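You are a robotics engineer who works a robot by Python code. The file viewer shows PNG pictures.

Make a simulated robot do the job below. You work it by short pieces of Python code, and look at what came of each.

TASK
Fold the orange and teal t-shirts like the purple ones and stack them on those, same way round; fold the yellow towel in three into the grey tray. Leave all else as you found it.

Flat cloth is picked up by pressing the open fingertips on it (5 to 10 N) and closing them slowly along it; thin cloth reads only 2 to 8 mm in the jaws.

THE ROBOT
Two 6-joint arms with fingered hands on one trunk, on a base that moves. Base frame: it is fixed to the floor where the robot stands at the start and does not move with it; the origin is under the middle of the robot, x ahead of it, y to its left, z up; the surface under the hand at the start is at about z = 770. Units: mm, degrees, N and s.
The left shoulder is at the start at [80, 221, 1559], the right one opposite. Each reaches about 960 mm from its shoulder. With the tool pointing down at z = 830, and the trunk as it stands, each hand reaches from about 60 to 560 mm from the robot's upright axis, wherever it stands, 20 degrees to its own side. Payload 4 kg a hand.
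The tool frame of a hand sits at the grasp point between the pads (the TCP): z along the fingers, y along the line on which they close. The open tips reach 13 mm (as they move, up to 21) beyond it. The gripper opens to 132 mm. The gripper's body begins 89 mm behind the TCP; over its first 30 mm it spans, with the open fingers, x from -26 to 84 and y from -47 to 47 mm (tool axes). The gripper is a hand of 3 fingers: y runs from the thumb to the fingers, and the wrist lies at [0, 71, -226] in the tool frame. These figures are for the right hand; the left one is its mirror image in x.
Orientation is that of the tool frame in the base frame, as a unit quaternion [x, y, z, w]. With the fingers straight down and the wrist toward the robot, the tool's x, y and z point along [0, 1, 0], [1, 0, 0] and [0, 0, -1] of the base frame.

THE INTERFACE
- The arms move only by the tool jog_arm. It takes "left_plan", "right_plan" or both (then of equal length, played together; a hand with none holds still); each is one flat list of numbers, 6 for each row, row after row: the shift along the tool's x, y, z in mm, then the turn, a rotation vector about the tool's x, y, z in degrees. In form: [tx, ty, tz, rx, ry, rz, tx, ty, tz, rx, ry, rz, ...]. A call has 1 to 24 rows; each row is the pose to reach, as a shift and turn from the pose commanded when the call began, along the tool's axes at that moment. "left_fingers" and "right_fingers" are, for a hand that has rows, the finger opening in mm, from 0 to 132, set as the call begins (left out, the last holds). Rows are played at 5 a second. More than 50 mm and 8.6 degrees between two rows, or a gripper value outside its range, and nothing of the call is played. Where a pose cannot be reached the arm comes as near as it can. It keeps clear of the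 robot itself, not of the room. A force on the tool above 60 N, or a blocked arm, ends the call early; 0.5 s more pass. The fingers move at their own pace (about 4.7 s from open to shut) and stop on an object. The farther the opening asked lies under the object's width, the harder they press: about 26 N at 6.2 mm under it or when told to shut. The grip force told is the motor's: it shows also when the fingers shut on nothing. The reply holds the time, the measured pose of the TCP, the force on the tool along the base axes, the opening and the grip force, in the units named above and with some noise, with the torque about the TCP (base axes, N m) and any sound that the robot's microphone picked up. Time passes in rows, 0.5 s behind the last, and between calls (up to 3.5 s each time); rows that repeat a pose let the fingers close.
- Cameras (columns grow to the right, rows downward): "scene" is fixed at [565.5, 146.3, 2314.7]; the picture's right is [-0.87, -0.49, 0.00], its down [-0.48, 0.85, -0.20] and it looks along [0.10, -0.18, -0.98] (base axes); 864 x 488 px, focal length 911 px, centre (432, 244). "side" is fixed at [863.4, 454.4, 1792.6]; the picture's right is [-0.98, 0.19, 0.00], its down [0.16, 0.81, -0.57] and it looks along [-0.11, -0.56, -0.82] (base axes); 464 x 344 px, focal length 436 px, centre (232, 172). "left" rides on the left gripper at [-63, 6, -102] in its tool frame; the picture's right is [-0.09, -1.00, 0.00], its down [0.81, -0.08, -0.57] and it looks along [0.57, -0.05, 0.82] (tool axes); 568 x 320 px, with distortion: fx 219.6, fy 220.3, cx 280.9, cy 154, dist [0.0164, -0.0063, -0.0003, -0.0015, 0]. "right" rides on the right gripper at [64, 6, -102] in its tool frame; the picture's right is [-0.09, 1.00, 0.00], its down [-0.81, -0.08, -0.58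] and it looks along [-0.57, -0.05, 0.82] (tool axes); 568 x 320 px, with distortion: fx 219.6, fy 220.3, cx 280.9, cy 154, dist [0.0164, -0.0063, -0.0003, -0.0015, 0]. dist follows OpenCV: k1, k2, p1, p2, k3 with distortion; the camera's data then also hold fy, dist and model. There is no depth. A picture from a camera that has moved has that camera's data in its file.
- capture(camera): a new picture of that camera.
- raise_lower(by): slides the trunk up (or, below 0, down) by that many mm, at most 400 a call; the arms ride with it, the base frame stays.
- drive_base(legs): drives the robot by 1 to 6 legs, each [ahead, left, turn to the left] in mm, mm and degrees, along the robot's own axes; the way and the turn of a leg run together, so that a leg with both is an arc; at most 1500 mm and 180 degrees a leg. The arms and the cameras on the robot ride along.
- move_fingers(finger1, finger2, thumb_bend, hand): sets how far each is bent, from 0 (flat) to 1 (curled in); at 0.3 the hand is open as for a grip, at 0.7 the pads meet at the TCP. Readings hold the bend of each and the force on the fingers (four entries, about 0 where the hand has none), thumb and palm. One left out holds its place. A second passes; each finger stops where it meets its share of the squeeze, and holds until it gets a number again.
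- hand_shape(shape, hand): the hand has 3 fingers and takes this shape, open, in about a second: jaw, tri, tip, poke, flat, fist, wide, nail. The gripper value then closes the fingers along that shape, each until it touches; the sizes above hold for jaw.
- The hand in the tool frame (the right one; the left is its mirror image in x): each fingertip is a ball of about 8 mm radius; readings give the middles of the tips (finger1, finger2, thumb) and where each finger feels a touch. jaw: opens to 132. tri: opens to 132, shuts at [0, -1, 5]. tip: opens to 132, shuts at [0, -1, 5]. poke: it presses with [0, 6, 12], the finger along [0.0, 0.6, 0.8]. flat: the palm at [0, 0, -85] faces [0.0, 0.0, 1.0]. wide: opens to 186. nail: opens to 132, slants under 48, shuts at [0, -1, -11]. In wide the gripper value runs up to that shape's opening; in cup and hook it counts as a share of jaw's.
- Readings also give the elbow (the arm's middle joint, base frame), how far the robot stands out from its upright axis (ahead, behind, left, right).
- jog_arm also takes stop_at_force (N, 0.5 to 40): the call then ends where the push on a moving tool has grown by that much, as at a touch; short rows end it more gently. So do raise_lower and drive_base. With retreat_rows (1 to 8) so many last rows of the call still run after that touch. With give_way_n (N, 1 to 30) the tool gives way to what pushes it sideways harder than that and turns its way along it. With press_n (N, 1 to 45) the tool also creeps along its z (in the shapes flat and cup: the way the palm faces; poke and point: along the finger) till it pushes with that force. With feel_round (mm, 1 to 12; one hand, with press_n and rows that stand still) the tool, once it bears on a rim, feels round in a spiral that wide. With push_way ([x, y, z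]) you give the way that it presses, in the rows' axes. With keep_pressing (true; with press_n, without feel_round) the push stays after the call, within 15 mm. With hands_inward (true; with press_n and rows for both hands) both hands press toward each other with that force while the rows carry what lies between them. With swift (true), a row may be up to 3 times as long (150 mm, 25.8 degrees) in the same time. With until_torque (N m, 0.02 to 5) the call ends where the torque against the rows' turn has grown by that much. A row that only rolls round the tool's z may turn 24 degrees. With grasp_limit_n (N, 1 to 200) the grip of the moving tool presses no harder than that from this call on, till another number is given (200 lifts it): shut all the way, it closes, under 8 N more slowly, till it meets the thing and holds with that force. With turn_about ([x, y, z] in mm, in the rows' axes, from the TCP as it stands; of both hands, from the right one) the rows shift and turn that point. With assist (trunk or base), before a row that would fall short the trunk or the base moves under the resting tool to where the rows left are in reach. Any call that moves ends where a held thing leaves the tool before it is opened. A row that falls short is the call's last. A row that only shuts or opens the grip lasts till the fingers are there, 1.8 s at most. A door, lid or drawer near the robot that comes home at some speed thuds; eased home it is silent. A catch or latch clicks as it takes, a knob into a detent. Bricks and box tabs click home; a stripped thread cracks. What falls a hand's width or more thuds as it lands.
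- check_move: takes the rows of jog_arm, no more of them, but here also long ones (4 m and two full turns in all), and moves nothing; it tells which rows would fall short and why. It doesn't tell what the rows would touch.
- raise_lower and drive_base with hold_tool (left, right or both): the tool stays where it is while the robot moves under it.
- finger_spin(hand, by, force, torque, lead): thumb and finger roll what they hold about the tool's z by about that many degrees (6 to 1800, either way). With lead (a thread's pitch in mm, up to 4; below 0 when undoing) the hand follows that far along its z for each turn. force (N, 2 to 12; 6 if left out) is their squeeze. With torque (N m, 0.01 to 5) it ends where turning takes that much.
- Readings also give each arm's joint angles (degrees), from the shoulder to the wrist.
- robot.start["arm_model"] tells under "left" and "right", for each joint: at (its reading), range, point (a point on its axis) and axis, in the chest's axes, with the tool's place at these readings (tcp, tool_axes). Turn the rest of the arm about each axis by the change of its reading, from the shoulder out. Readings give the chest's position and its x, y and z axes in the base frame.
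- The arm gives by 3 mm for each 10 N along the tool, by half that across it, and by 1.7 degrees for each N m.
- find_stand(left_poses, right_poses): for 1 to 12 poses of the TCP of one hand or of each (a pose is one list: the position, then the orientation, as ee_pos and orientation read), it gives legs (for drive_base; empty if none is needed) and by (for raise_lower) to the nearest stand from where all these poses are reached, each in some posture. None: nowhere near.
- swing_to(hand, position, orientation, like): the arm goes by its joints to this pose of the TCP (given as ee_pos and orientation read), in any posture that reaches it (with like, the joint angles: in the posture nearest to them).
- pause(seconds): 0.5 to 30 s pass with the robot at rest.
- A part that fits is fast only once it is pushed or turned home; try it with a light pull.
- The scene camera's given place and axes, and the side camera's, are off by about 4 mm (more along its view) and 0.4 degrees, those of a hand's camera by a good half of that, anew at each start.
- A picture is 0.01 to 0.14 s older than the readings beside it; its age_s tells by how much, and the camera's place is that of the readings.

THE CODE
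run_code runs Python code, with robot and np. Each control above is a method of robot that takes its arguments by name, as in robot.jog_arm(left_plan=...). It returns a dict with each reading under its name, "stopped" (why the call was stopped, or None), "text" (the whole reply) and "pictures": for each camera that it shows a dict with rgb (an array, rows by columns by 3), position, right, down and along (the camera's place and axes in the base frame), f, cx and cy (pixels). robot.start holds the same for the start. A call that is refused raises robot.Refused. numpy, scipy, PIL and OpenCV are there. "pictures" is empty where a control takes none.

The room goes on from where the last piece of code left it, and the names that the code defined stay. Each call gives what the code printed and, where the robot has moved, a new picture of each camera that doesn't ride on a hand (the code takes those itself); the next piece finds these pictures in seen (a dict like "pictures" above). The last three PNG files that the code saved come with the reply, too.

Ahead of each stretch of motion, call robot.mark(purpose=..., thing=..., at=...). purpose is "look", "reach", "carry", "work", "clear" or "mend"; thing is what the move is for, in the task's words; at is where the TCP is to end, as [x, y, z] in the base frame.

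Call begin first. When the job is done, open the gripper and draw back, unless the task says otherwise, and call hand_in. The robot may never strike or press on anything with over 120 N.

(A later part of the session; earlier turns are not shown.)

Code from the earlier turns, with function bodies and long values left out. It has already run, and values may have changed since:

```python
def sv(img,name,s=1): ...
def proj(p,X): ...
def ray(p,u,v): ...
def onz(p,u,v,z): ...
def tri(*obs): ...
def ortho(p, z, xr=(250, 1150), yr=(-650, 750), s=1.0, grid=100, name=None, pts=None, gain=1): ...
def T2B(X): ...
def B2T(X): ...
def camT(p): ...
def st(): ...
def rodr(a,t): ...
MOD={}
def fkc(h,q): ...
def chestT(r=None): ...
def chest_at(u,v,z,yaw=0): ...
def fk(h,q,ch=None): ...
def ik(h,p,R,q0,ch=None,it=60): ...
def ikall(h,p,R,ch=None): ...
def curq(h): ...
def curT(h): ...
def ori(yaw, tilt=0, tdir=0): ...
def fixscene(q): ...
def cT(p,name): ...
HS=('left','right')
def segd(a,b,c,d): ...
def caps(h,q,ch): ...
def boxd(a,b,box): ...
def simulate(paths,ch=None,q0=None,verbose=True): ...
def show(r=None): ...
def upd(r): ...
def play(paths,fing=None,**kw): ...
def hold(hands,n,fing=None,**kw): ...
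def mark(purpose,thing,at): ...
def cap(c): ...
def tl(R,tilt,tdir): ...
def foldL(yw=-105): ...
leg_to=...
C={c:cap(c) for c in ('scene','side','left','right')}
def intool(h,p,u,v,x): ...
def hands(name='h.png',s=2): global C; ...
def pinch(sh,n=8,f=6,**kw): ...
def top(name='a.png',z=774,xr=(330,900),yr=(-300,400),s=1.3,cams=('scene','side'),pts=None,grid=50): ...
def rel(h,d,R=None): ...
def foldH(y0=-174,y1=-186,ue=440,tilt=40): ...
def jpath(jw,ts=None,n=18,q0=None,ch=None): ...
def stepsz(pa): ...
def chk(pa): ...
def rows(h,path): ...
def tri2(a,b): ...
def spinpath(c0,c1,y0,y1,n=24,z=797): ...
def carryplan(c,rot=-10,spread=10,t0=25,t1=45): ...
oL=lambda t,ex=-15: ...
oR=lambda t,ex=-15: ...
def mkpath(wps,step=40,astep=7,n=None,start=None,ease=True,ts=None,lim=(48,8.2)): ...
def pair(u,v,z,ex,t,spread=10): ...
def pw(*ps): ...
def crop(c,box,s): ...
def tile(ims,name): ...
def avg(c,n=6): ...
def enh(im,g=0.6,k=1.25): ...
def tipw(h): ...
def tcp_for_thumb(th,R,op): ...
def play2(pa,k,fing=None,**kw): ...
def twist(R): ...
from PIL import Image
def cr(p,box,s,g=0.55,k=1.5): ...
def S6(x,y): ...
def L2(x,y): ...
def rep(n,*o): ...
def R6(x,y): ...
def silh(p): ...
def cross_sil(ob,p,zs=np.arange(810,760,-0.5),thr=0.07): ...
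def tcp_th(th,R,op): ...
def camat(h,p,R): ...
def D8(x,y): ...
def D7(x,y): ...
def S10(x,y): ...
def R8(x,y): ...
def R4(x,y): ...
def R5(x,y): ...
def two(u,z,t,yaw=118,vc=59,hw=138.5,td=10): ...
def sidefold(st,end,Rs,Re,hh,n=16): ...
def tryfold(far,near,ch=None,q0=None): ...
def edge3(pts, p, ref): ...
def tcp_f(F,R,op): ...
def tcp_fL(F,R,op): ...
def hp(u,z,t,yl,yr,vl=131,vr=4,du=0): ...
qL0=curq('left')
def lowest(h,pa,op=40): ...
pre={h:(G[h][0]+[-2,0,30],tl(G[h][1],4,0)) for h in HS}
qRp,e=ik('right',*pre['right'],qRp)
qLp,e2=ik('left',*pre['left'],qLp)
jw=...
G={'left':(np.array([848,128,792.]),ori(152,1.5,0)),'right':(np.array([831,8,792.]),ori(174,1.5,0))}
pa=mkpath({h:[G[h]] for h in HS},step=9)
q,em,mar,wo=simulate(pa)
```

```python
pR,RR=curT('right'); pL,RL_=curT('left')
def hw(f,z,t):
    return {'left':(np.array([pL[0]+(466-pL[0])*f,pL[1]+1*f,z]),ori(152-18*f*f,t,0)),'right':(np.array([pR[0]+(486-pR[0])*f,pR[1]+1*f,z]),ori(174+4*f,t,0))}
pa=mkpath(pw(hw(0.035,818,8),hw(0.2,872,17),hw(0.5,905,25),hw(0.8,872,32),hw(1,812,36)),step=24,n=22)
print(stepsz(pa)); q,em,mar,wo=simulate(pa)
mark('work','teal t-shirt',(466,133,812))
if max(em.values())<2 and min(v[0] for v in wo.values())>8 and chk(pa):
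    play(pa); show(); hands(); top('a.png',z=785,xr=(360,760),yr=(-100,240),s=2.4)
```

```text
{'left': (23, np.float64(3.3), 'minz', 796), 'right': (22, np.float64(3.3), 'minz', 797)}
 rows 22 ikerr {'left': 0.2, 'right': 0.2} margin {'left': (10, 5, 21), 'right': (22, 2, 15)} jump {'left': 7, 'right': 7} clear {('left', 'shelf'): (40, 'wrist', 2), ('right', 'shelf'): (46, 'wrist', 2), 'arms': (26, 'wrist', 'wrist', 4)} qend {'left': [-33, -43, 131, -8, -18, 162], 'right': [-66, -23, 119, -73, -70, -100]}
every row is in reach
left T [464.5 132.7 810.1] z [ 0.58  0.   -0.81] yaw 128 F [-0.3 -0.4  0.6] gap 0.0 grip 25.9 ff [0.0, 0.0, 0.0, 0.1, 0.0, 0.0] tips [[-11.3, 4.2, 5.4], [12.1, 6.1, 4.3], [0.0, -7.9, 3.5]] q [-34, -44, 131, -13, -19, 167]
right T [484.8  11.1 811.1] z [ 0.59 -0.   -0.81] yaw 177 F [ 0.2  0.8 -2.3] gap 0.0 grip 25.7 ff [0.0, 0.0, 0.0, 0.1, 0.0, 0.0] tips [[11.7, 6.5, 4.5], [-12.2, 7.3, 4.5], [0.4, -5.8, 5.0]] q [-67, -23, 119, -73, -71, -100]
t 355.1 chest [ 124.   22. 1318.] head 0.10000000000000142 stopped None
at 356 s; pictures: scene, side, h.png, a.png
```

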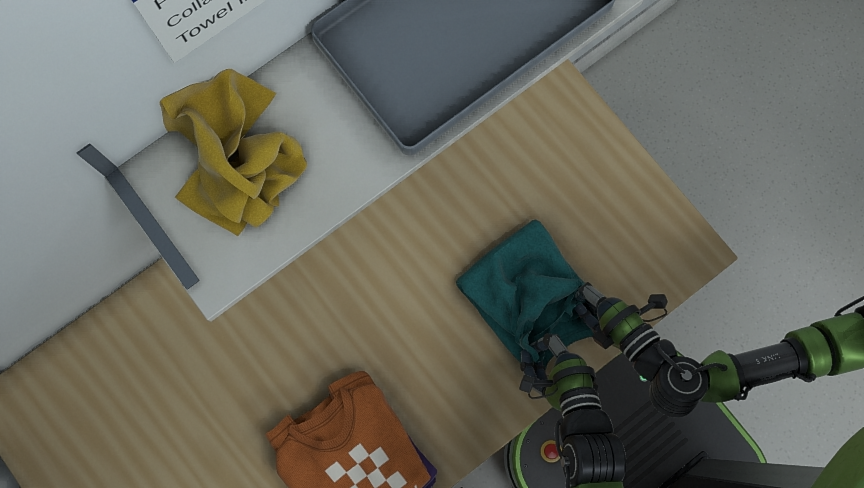

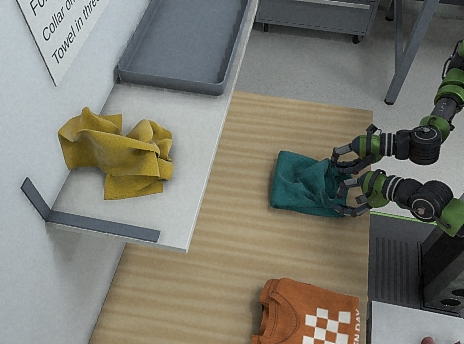

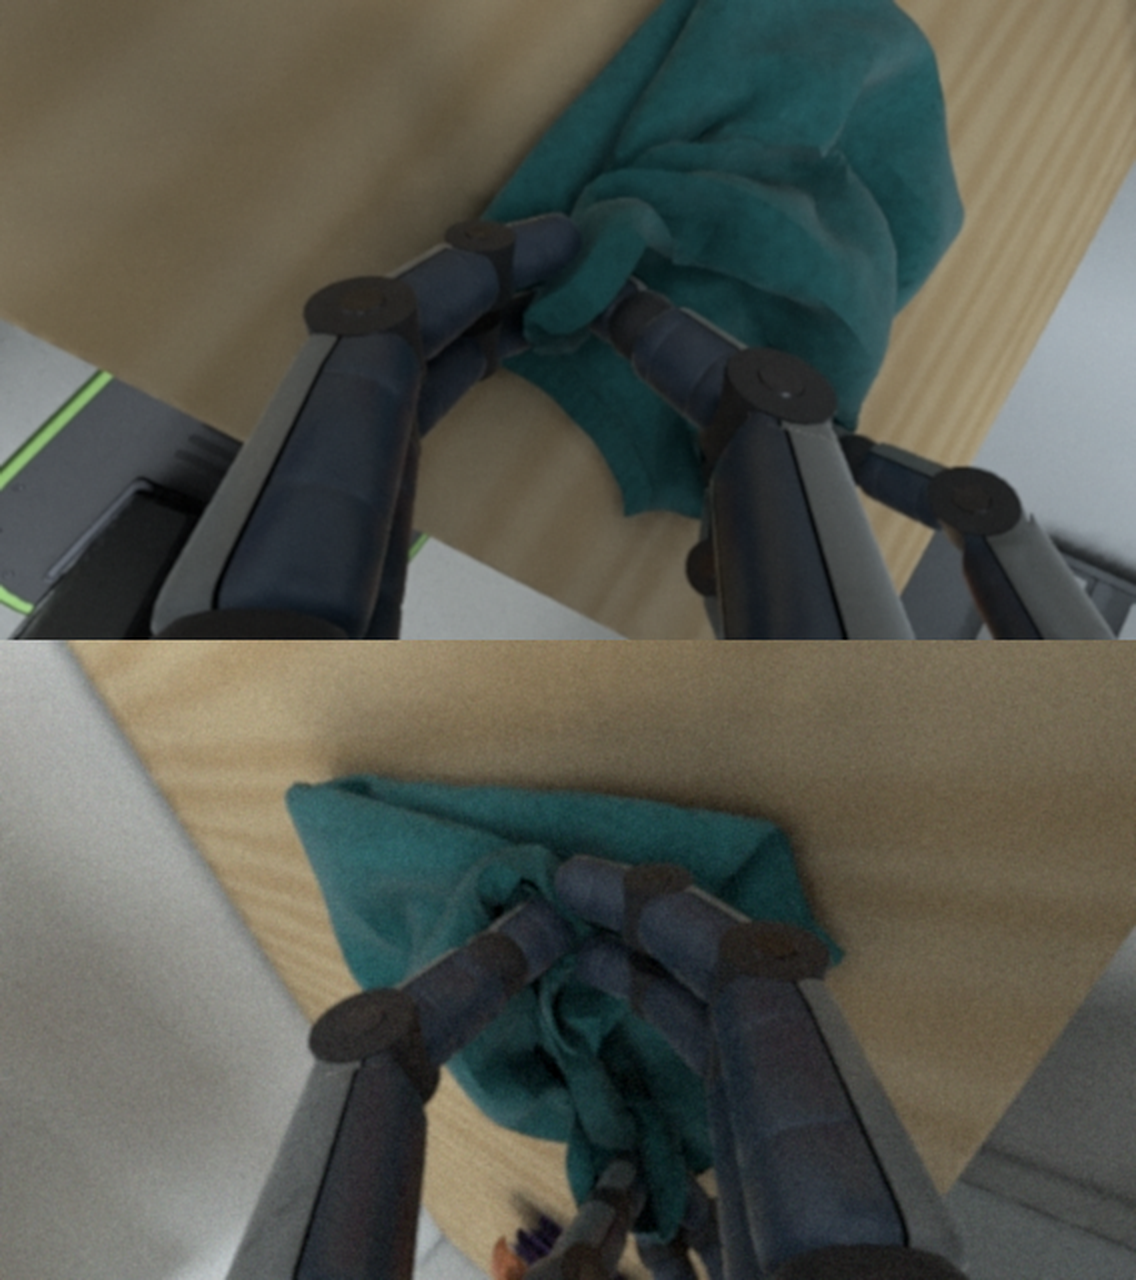

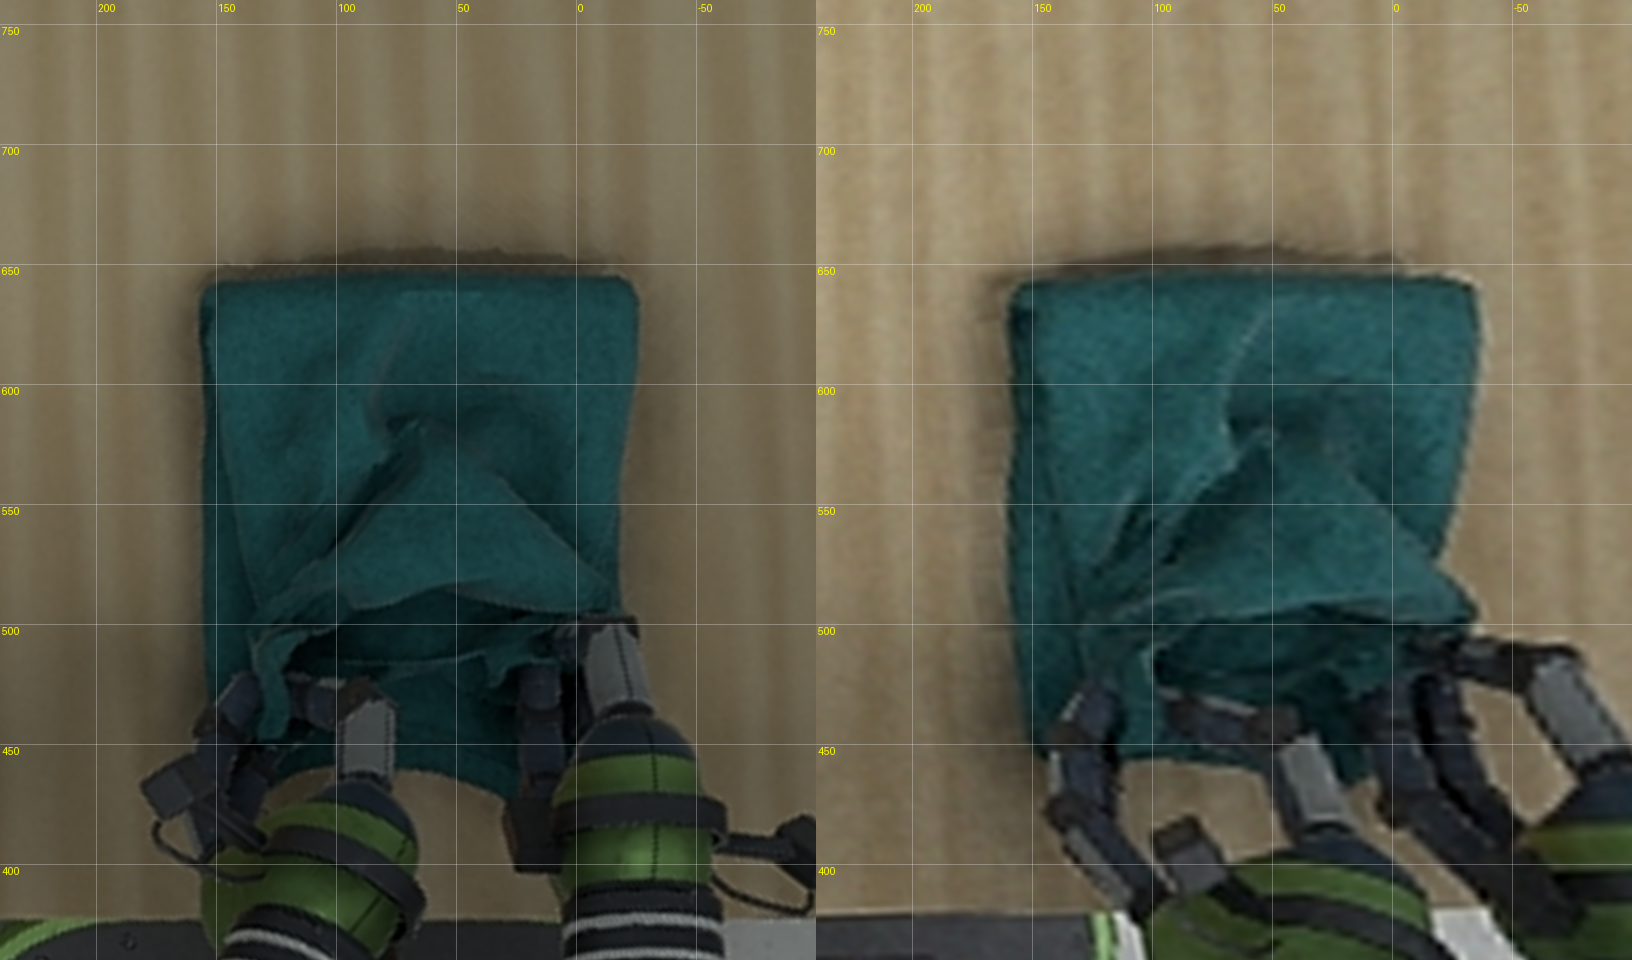

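```python
pR,RR=curT('right'); pL,RL_=curT('left')
pa=mkpath({'left':[(pL+[-4,2,7],ori(132,35,0)),(pL+[-6,4,18],ori(132,32,0)),(pL+[12,4,44],ori(136,16,0))],
           'right':[(pR+[-5,0,7],RR),(pR+[-8,0,18],ori(178,33,0)),(pR+[6,0,44],ori(178,16,0))]},ts=[3,3,4],n=10)
q,em,mar,wo=simulate(pa)
mark('clear','teal t-shirt',pL+[12,4,44])
if max(em.values())<2 and min(v[0] for v in wo.values())>8 and chk(pa):
    play(pa,fing={'left':40,'right':40}); show(); hands(); top('a.png',z=785,xr=(360,760),yr=(-100,240),s=2.4); print(tipw('left'),tipw('right'))
```

```text
rows 10 ikerr {'left': 0.3, 'right': 0.2} margin {'left': (7, 2, 8), 'right': (18, 2, 8)} jump {'left': 10, 'right': 7} clear {'arms': (25, 'hand', 'hand', 0)} qend {'left': [-19, -31, 140, 14, -59, 149], 'right': [-53, -15, 129, -43, -78, -130]}
every row is in reach
left T [476.9 137.2 853.7] z [ 0.28  0.   -0.96] yaw 135 F [-0.2 -0.4  0.1] gap 40.1 grip 0.1 ff [0.0, 0.0, 0.0, 0.0, 0.0, 0.0] tips [[-12.2, 28.2, 5.5], [12.0, 28.0, 4.7], [0.7, -29.8, 3.5]] q [-20, -32, 141, 14, -58, 149]
right T [491.1  11.1 854.7] z [ 0.27 -0.   -0.96] yaw 178 F [-0.4  0.6 -1. ] gap 39.8 grip 0.0 ff [0.0, 0.0, 0.0, 0.0, 0.0, 0.0] tips [[12.2, 28.1, 5.1], [-11.4, 26.3, 5.5], [0.2, -28.7, 3.2]] q [-54, -15, 130, -44, -78, -130]
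t 358.3 chest [ 124.   22. 1318.] head 0.10000000000000142 stopped None
[[467.1 165.5 845.2]
 [450.9 148.  841.3]
 [498.  115.9 856.1]] [[ 4.651e+02 -2.000e-01  8.421e+02]
 [ 4.677e+02  2.330e+01  8.423e+02]
 [ 5.196e+02  9.900e+00  8.594e+02]]
at 358 s; pictures: scene, side, h.png, a.png
```

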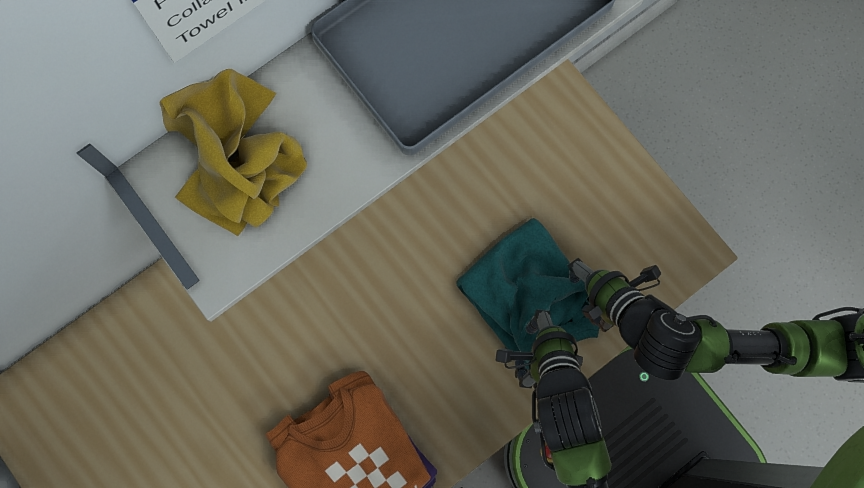

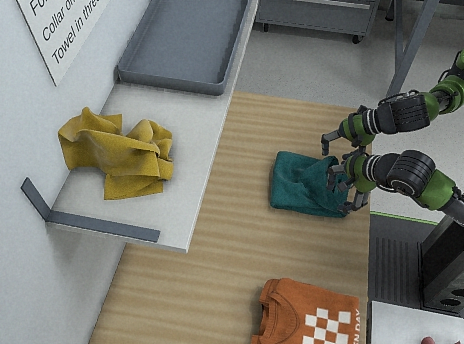

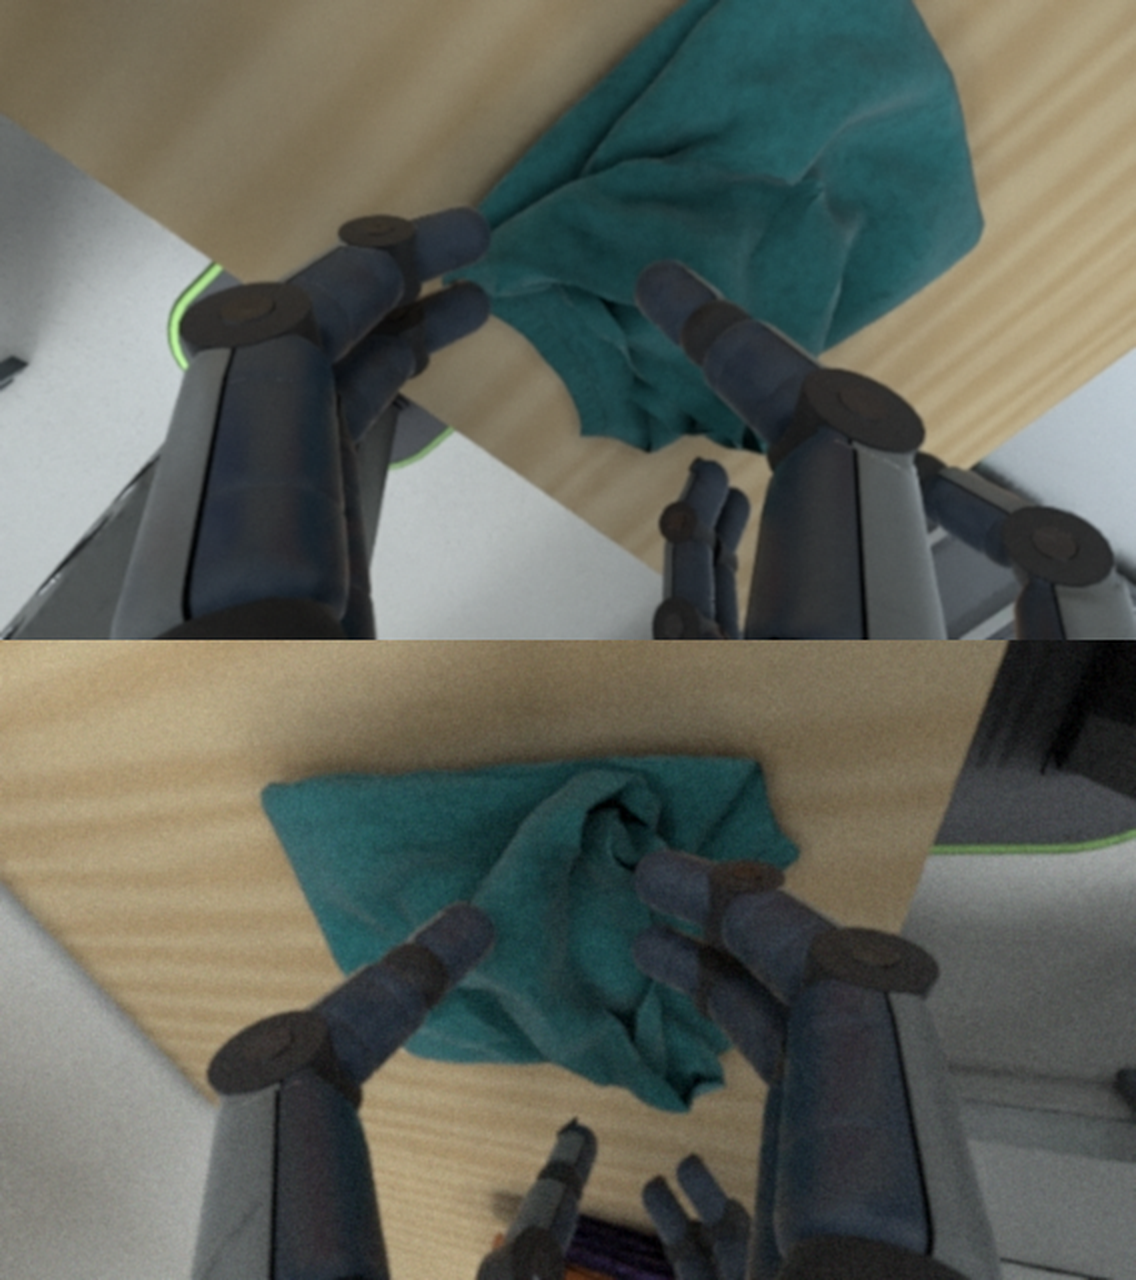

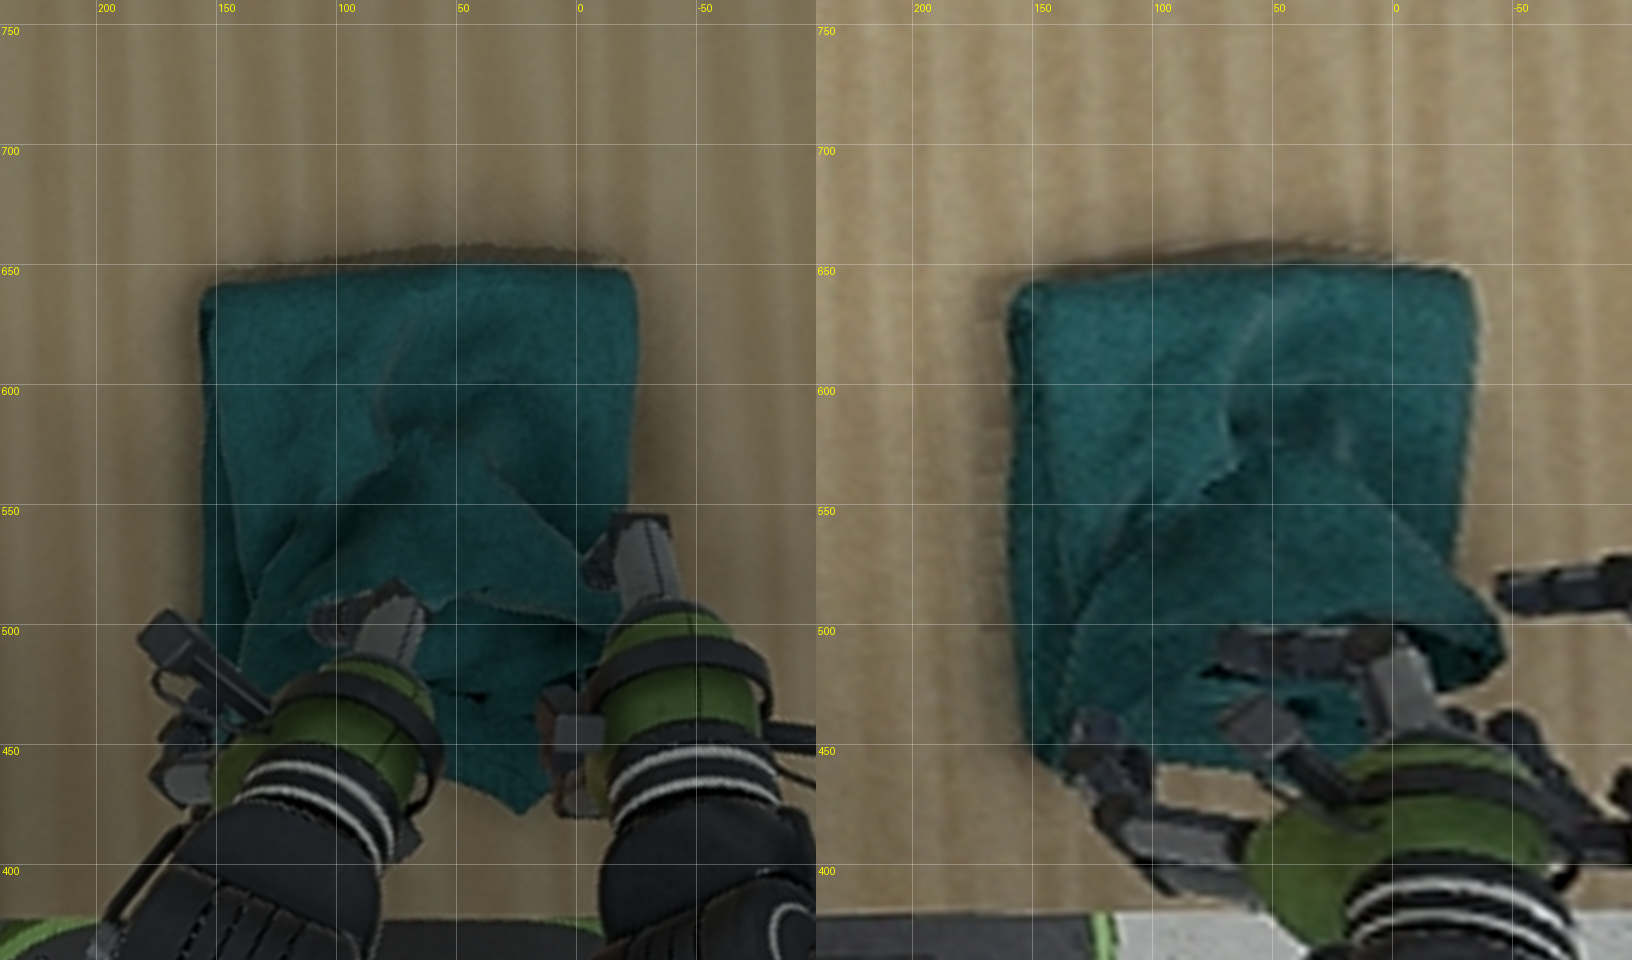

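```python
r=avg('right',10); l=avg('left',6); sc=avg('scene',6); sd=avg('side',8)
C.update(left=l,right=r,scene=sc,side=sd)
tile([enh(Image.fromarray(r['rgb']).crop((200,40,420,260)).resize((880,880),Image.BICUBIC),0.55,2.0),enh(Image.fromarray(sd['rgb']).crop((285,140,365,220)).resize((880,880),Image.BICUBIC),0.6,1.9)],'a.png')
for pt in [(600,770),(585,810),(573,880),(568,950),(565,990),(610,1015)]:
    print(pt,[(onz(r,pt[0]/2,(pt[1]-640)/2,z).round().astype(int).tolist(),onz(sc,*proj(sc,onz(r,pt[0]/2,(pt[1]-640)/2,z)),785)[:2].round().astype(int).tolist(),onz(sd,*proj(sd,onz(r,pt[0]/2,(pt[1]-640)/2,z)),785)[:2].round().astype(int).tolist()) for z in (805,820,835)])
```

```text
(600, 770) [([489, -16, 805], [489, -21], [486, -31]), ([486, -19, 820], [486, -28], [481, -47]), ([482, -23, 835], [483, -36], [475, -64])]
(585, 810) [([495, -3, 805], [496, -8], [493, -18]), ([491, -8, 820], [492, -16], [487, -36]), ([487, -13, 835], [488, -25], [480, -53])]
(573, 880) [([503, 24, 805], [503, 20], [500, 9]), ([498, 16, 820], [499, 8], [494, -10]), ([493, 8, 835], [494, -3], [487, -31])]
(568, 950) [([509, 58, 805], [509, 54], [507, 43]), ([504, 47, 820], [504, 39], [499, 21]), ([498, 35, 835], [499, 25], [492, -2])]
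(565, 990) [([513, 81, 805], [514, 78], [511, 67]), ([507, 67, 820], [508, 61], [503, 43]), ([502, 54, 835], [503, 44], [495, 17])]
(610, 1015) [([493, 94, 805], [493, 91], [490, 81]), ([489, 79, 820], [490, 73], [484, 55]), ([485, 64, 835], [486, 55], [478, 28])]
at 358 s; pictures: a.png
```

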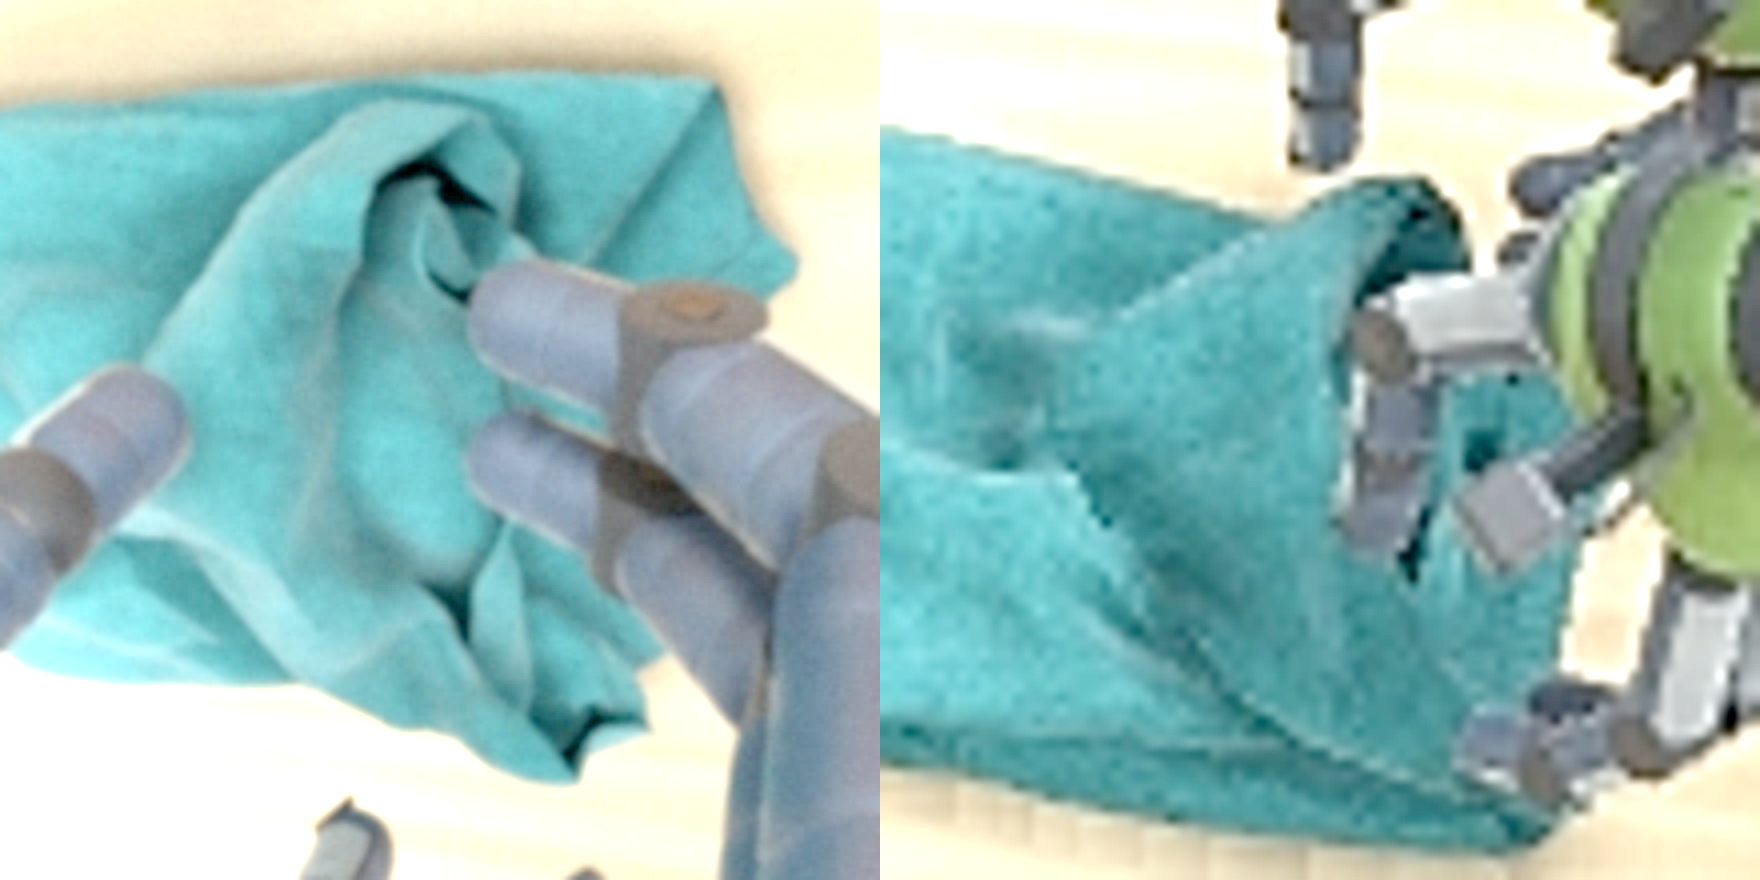

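```python
def pr(u,v,z,t,yl=160,yr=185,hf=60,ex=0):
    a=np.radians(ex); al=np.array([-np.sin(a),np.cos(a),0])
    return {'left':(np.array([u,v,z],float)+hf*al,ori(yl+ex,t,ex)),'right':(np.array([u,v,z],float)-hf*al,ori(yr+ex,t,ex))}
KP=[pr(632,66,790,2),pr(590,70,900,6),pr(555,130,1010,12),pr(570,300,1055,16),pr(592,467,1035,18),pr(520,467,960,30),pr(452,467,894,42),pr(416,467,858,47)]
res=[]
for u0 in (40,80,120):
  for hd in (25,35,42):
    for cz in (1318,1380,1440):
        ch=chest_at(u0,20,cz,hd); q={'left':np.array([-40,20,80,10,-60,160.]),'right':np.array([20,10,100,-20,-70,-160.])}; m=99; em_=0; worst=None
        for i,P in enumerate(KP):
            for h in HS:
                q[h],e=ik(h,*P[h],q[h],ch); em_=max(em_,e); rg=MOD[h]['rg']; mm=np.minimum(q[h]-rg[:,0],rg[:,1]-q[h])
                if mm.min()<m: m=mm.min(); worst=(h,int(mm.argmin()),i)
        print(u0,hd,cz,round(em_),round(m),worst)
```

```text
40 25 1318 0 1 ('left', 5, 1)
40 25 1380 0 2 ('left', 5, 1)
40 25 1440 9 0 ('right', 2, 7)
40 35 1318 0 3 ('left', 5, 1)
40 35 1380 0 4 ('left', 5, 1)
40 35 1440 11 5 ('left', 5, 1)
40 42 1318 7 0 ('right', 2, 2)
40 42 1380 0 4 ('right', 2, 2)
40 42 1440 33 8 ('left', 5, 1)
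80 25 1318 1 0 ('left', 5, 1)
80 25 1380 0 0 ('left', 5, 1)
80 25 1440 11 1 ('left', 5, 1)
80 35 1318 9 0 ('right', 2, 2)
80 35 1380 0 3 ('left', 5, 1)
80 35 1440 0 4 ('left', 5, 1)
80 42 1318 38 0 ('right', 2, 2)
80 42 1380 2 0 ('right', 2, 2)
80 42 1440 0 6 ('left', 5, 1)
120 25 1318 6 0 ('left', 5, 1)
120 25 1380 4 0 ('left', 5, 1)
120 25 1440 14 0 ('left', 5, 1)
120 35 1318 34 0 ('right', 2, 2)
120 35 1380 0 0 ('right', 2, 2)
120 35 1440 0 2 ('left', 5, 1)
120 42 1318 64 0 ('right', 2, 2)
120 42 1380 28 0 ('right', 2, 2)
120 42 1440 0 3 ('right', 2, 2)
at 358 s; pictures: none, as the robot has not moved
```

```python
RT=ori(178,3,0)
Tw=[(534,20,842),(530,20,819),(497,20,810),(464,20,803),(460,18,838)]
pa=mkpath({'right':[(tcp_th(p,RT,60),RT) for p in Tw],
           'left':[((505,150,860),ori(139,14,0)),((540,158,860),ori(143,12,0)),((575,158,858),ori(147,10,0)),((605,150,855),ori(150,8,0)),((622,138,850),ori(152,6,0))]},ts=[4,2.5,3.5,3.5,2.5],n=17)
print(stepsz(pa)); q,em,mar,wo=simulate(pa)
mark('work','teal t-shirt',tcp_th(Tw[3],RT,60))
if max(em.values())<2 and min(v[0] for v in wo.values())>8 and chk(pa):
    play(pa,fing={'right':60}); show(); hands(); top('a.png',z=790,xr=(360,760),yr=(-100,240),s=2.4)
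```

```text
{'right': (15, np.float64(3.3), 'minz', 806), 'left': (16, np.float64(1.8), 'minz', 850)}
 rows 17 ikerr {'right': 0.3, 'left': 0.3} margin {'right': (16, 2, 16), 'left': (6, 2, 0)} jump {'right': 3, 'left': 3} clear {'arms': (29, 'hand', 'hand', 1)} qend {'right': [-58, -15, 131, -36, -91, -129], 'left': [-12, -2, 120, 10, -73, 164]}
every row is in reach
left T [622.1 136.8 849.4] z [ 0.1  -0.   -0.99] yaw 152 F [ 0.3 -0.7  0.1] gap 40.1 grip 0.0 ff [0.1, 0.0, 0.0, 0.1, 0.0, 0.1] tips [[-12.2, 28.2, 5.5], [12.0, 28.0, 4.7], [0.7, -29.8, 3.5]] q [-12, -3, 121, 10, -74, 164]
right T [421.   19.8 840.5] z [ 0.06  0.   -1.  ] yaw 178 F [-0.2  0.2 -0.6] gap 59.5 grip 0.1 ff [0.1, 0.0, 0.1, 0.1, 0.0, 0.1] tips [[12.3, 37.8, 5.1], [-11.8, 38.0, 4.2], [0.4, -39.1, 4.4]] q [-59, -16, 132, -37, -91, -128]
t 362.3 chest [ 125.   21. 1318.] head 0.10000000000000142 stopped None
at 362 s; pictures: scene, side, h.png, a.png
```

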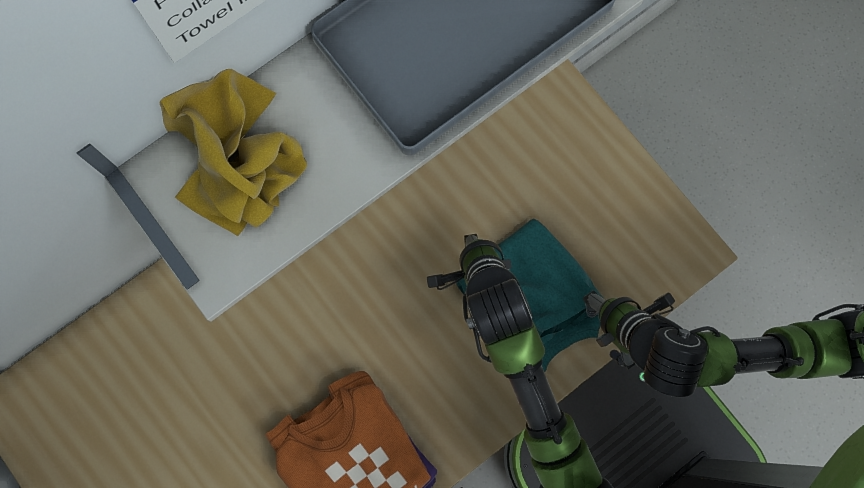

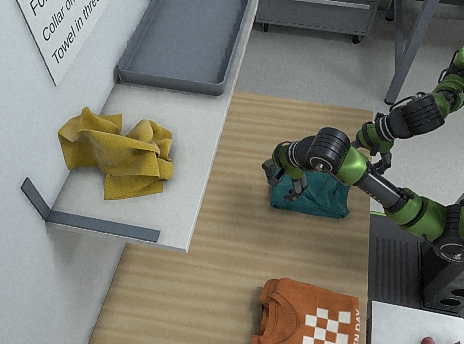

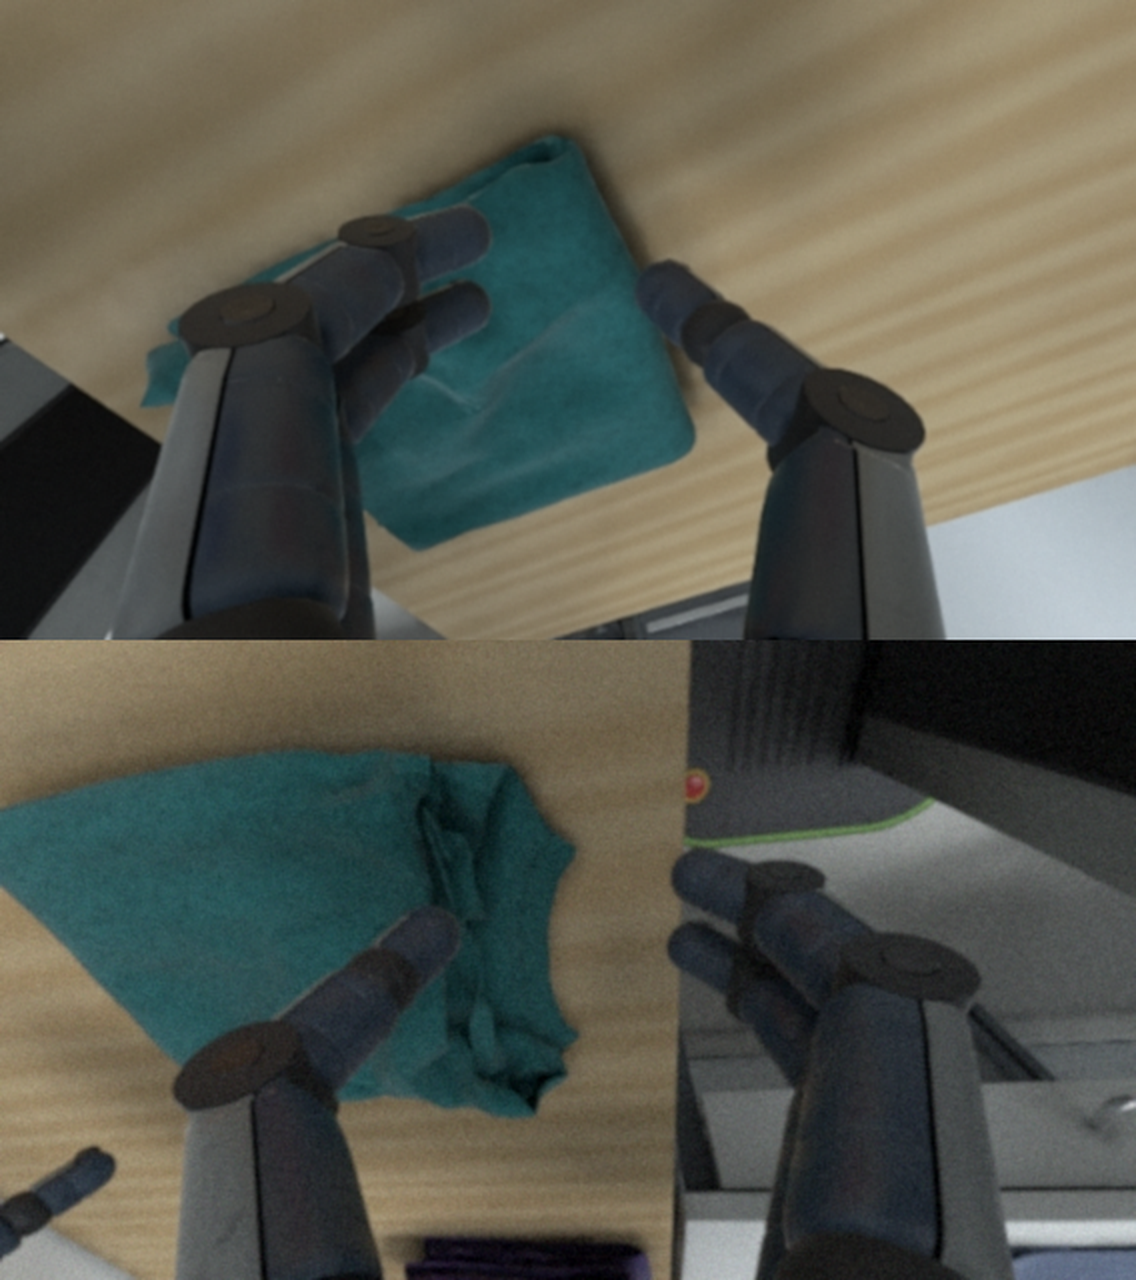

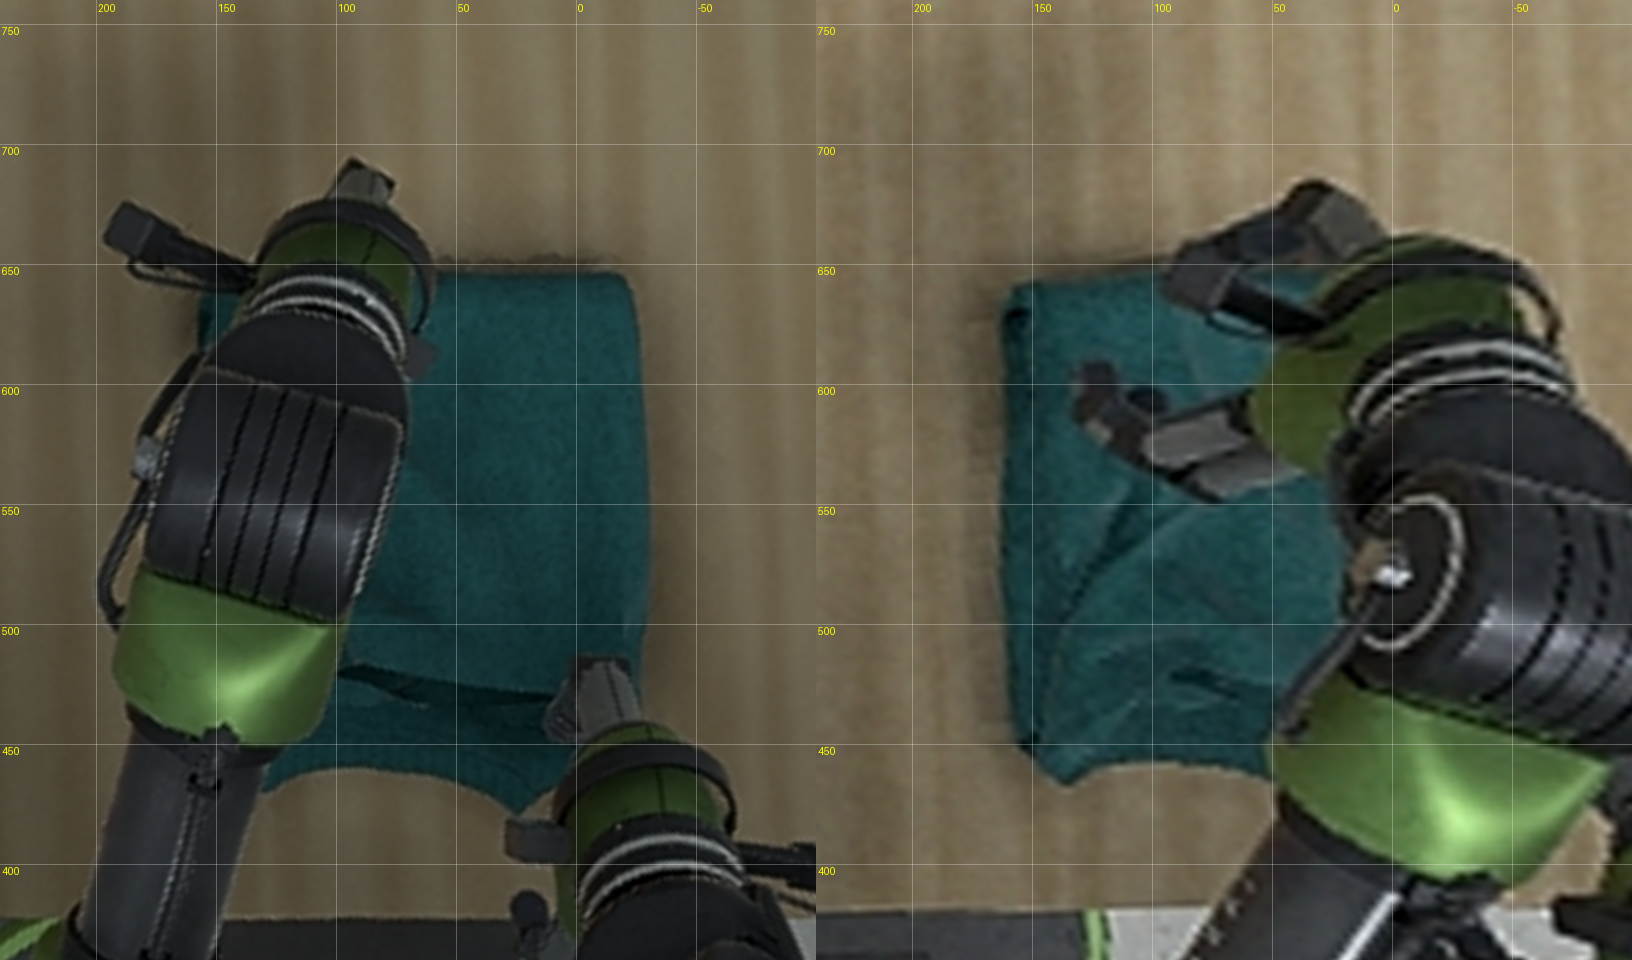

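```python
ch=chest_at(35,20,1318,32)
def pr(u,v,z,t,yl=152,yr=182,hf=59,ex=0):
    a=np.radians(ex); al=np.array([-np.sin(a),np.cos(a),0])
    return {'left':(np.array([u,v,z],float)+hf*al,ori(yl+ex,t,ex)),'right':(np.array([u,v,z],float)-hf*al,ori(yr+ex,t,ex))}
for t in (0,-6,-10):
    P=pr(636,63,790,t); print(t,[(lambda a:(a[0].round().astype(int).tolist(),round(a[1])))(ik(h,*P[h],curq(h),ch)) for h in HS])
P=pr(634,63,842,0)
pa=mkpath({'right':[((500,10,856),ori(179,3,0)),P['right']],'left':[rel('left',(5,-4,-2)),P['left']]},step=32)
q,em,mar,wo=simulate(pa)
for s in np.linspace(0,1,5):
    c=chest_at(125-90*s,21,1318,32*s); print(s,[(lambda a:(a[0].round().astype(int).tolist(),round(a[1])))(ik(h,*P[h],q[h],c)) for h in HS])
```

```text
0 [([-41, 37, 55, 15, -54, 156], 0), ([12, 0, 109, -12, -70, -162], 0)]
-6 [([-41, 43, 46, 16, -57, 157], 0), ([13, 3, 106, -10, -76, -163], 0)]
-10 [([-40, 47, 37, 17, -57, 156], 0), ([14, 6, 103, -8, -80, -164], 0)]
 rows 9 ikerr {'right': 0.3, 'left': 0.1} margin {'right': (16, 2, 0), 'left': (5, 5, 8)} jump {'right': 5, 'left': 1} clear {'arms': (22, 'hand', 'hand', 8)} qend {'right': [-29, 8, 108, -17, -80, -155], 'left': [-13, 3, 114, 10, -78, 167]}
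0.0 [([-13, 3, 114, 10, -78, 167], 0), ([-29, 8, 108, -17, -80, -155], 0)]
0.25 [([-21, 11, 104, 10, -76, 166], 0), ([-20, 6, 110, -17, -80, -156], 0)]
0.5 [([-28, 19, 92, 11, -73, 164], 0), ([-10, 4, 112, -15, -80, -158], 0)]
0.75 [([-34, 27, 80, 12, -69, 162], 0), ([0, 3, 114, -14, -79, -161], 0)]
1.0 [([-41, 37, 64, 14, -63, 159], 0), ([12, 2, 115, -12, -79, -164], 0)]
at 362 s; pictures: none, as the robot has not moved
```

```python
mark('reach','teal t-shirt',(636,4,790))
if chk(pa):
    play(pa,fing={'left':28,'right':28})
    upd(robot.drive_base(legs=[leg_to(35,18,32)],hold_tool='both'))
    show(); hands()
    r=avg('right',5); l=avg('left',4)
    tile([enh(ortho(p,784,xr=(520,700),yr=(-60,190),s=3.5,grid=20),0.6,1.6) for p in (l,r)],'a.png')
    top('b.png',z=834,xr=(360,680),yr=(330,620),s=2.8)
```

```text
every row is in reach
left T [634.8 120.5 842.3] z [ 0. -0. -1.] yaw 152 F [-0.   0.5  0.8] gap 27.4 grip 0.1 ff [0.0, 0.0, 0.0, 0.0, 0.1, 0.1] tips [[-11.7, 21.7, 5.4], [12.2, 21.9, 5.3], [0.0, -22.8, 4.5]] q [-41, 35, 68, 13, -64, 159]
right T [633.9   1.6 841.1] z [ 0.  0. -1.] yaw -178 F [-0.4  0.5  0.3] gap 28.1 grip 0.0 ff [0.0, 0.1, 0.0, 0.1, 0.0, 0.1] tips [[12.1, 22.3, 5.1], [-12.0, 21.9, 5.8], [0.3, -22.4, 3.9]] q [12, 0, 117, -12, -79, -163]
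t 369.6 chest [  41.   20. 1318.] head 31.6 stopped None
at 370 s; pictures: scene, side, h.png, a.png, b.png
```

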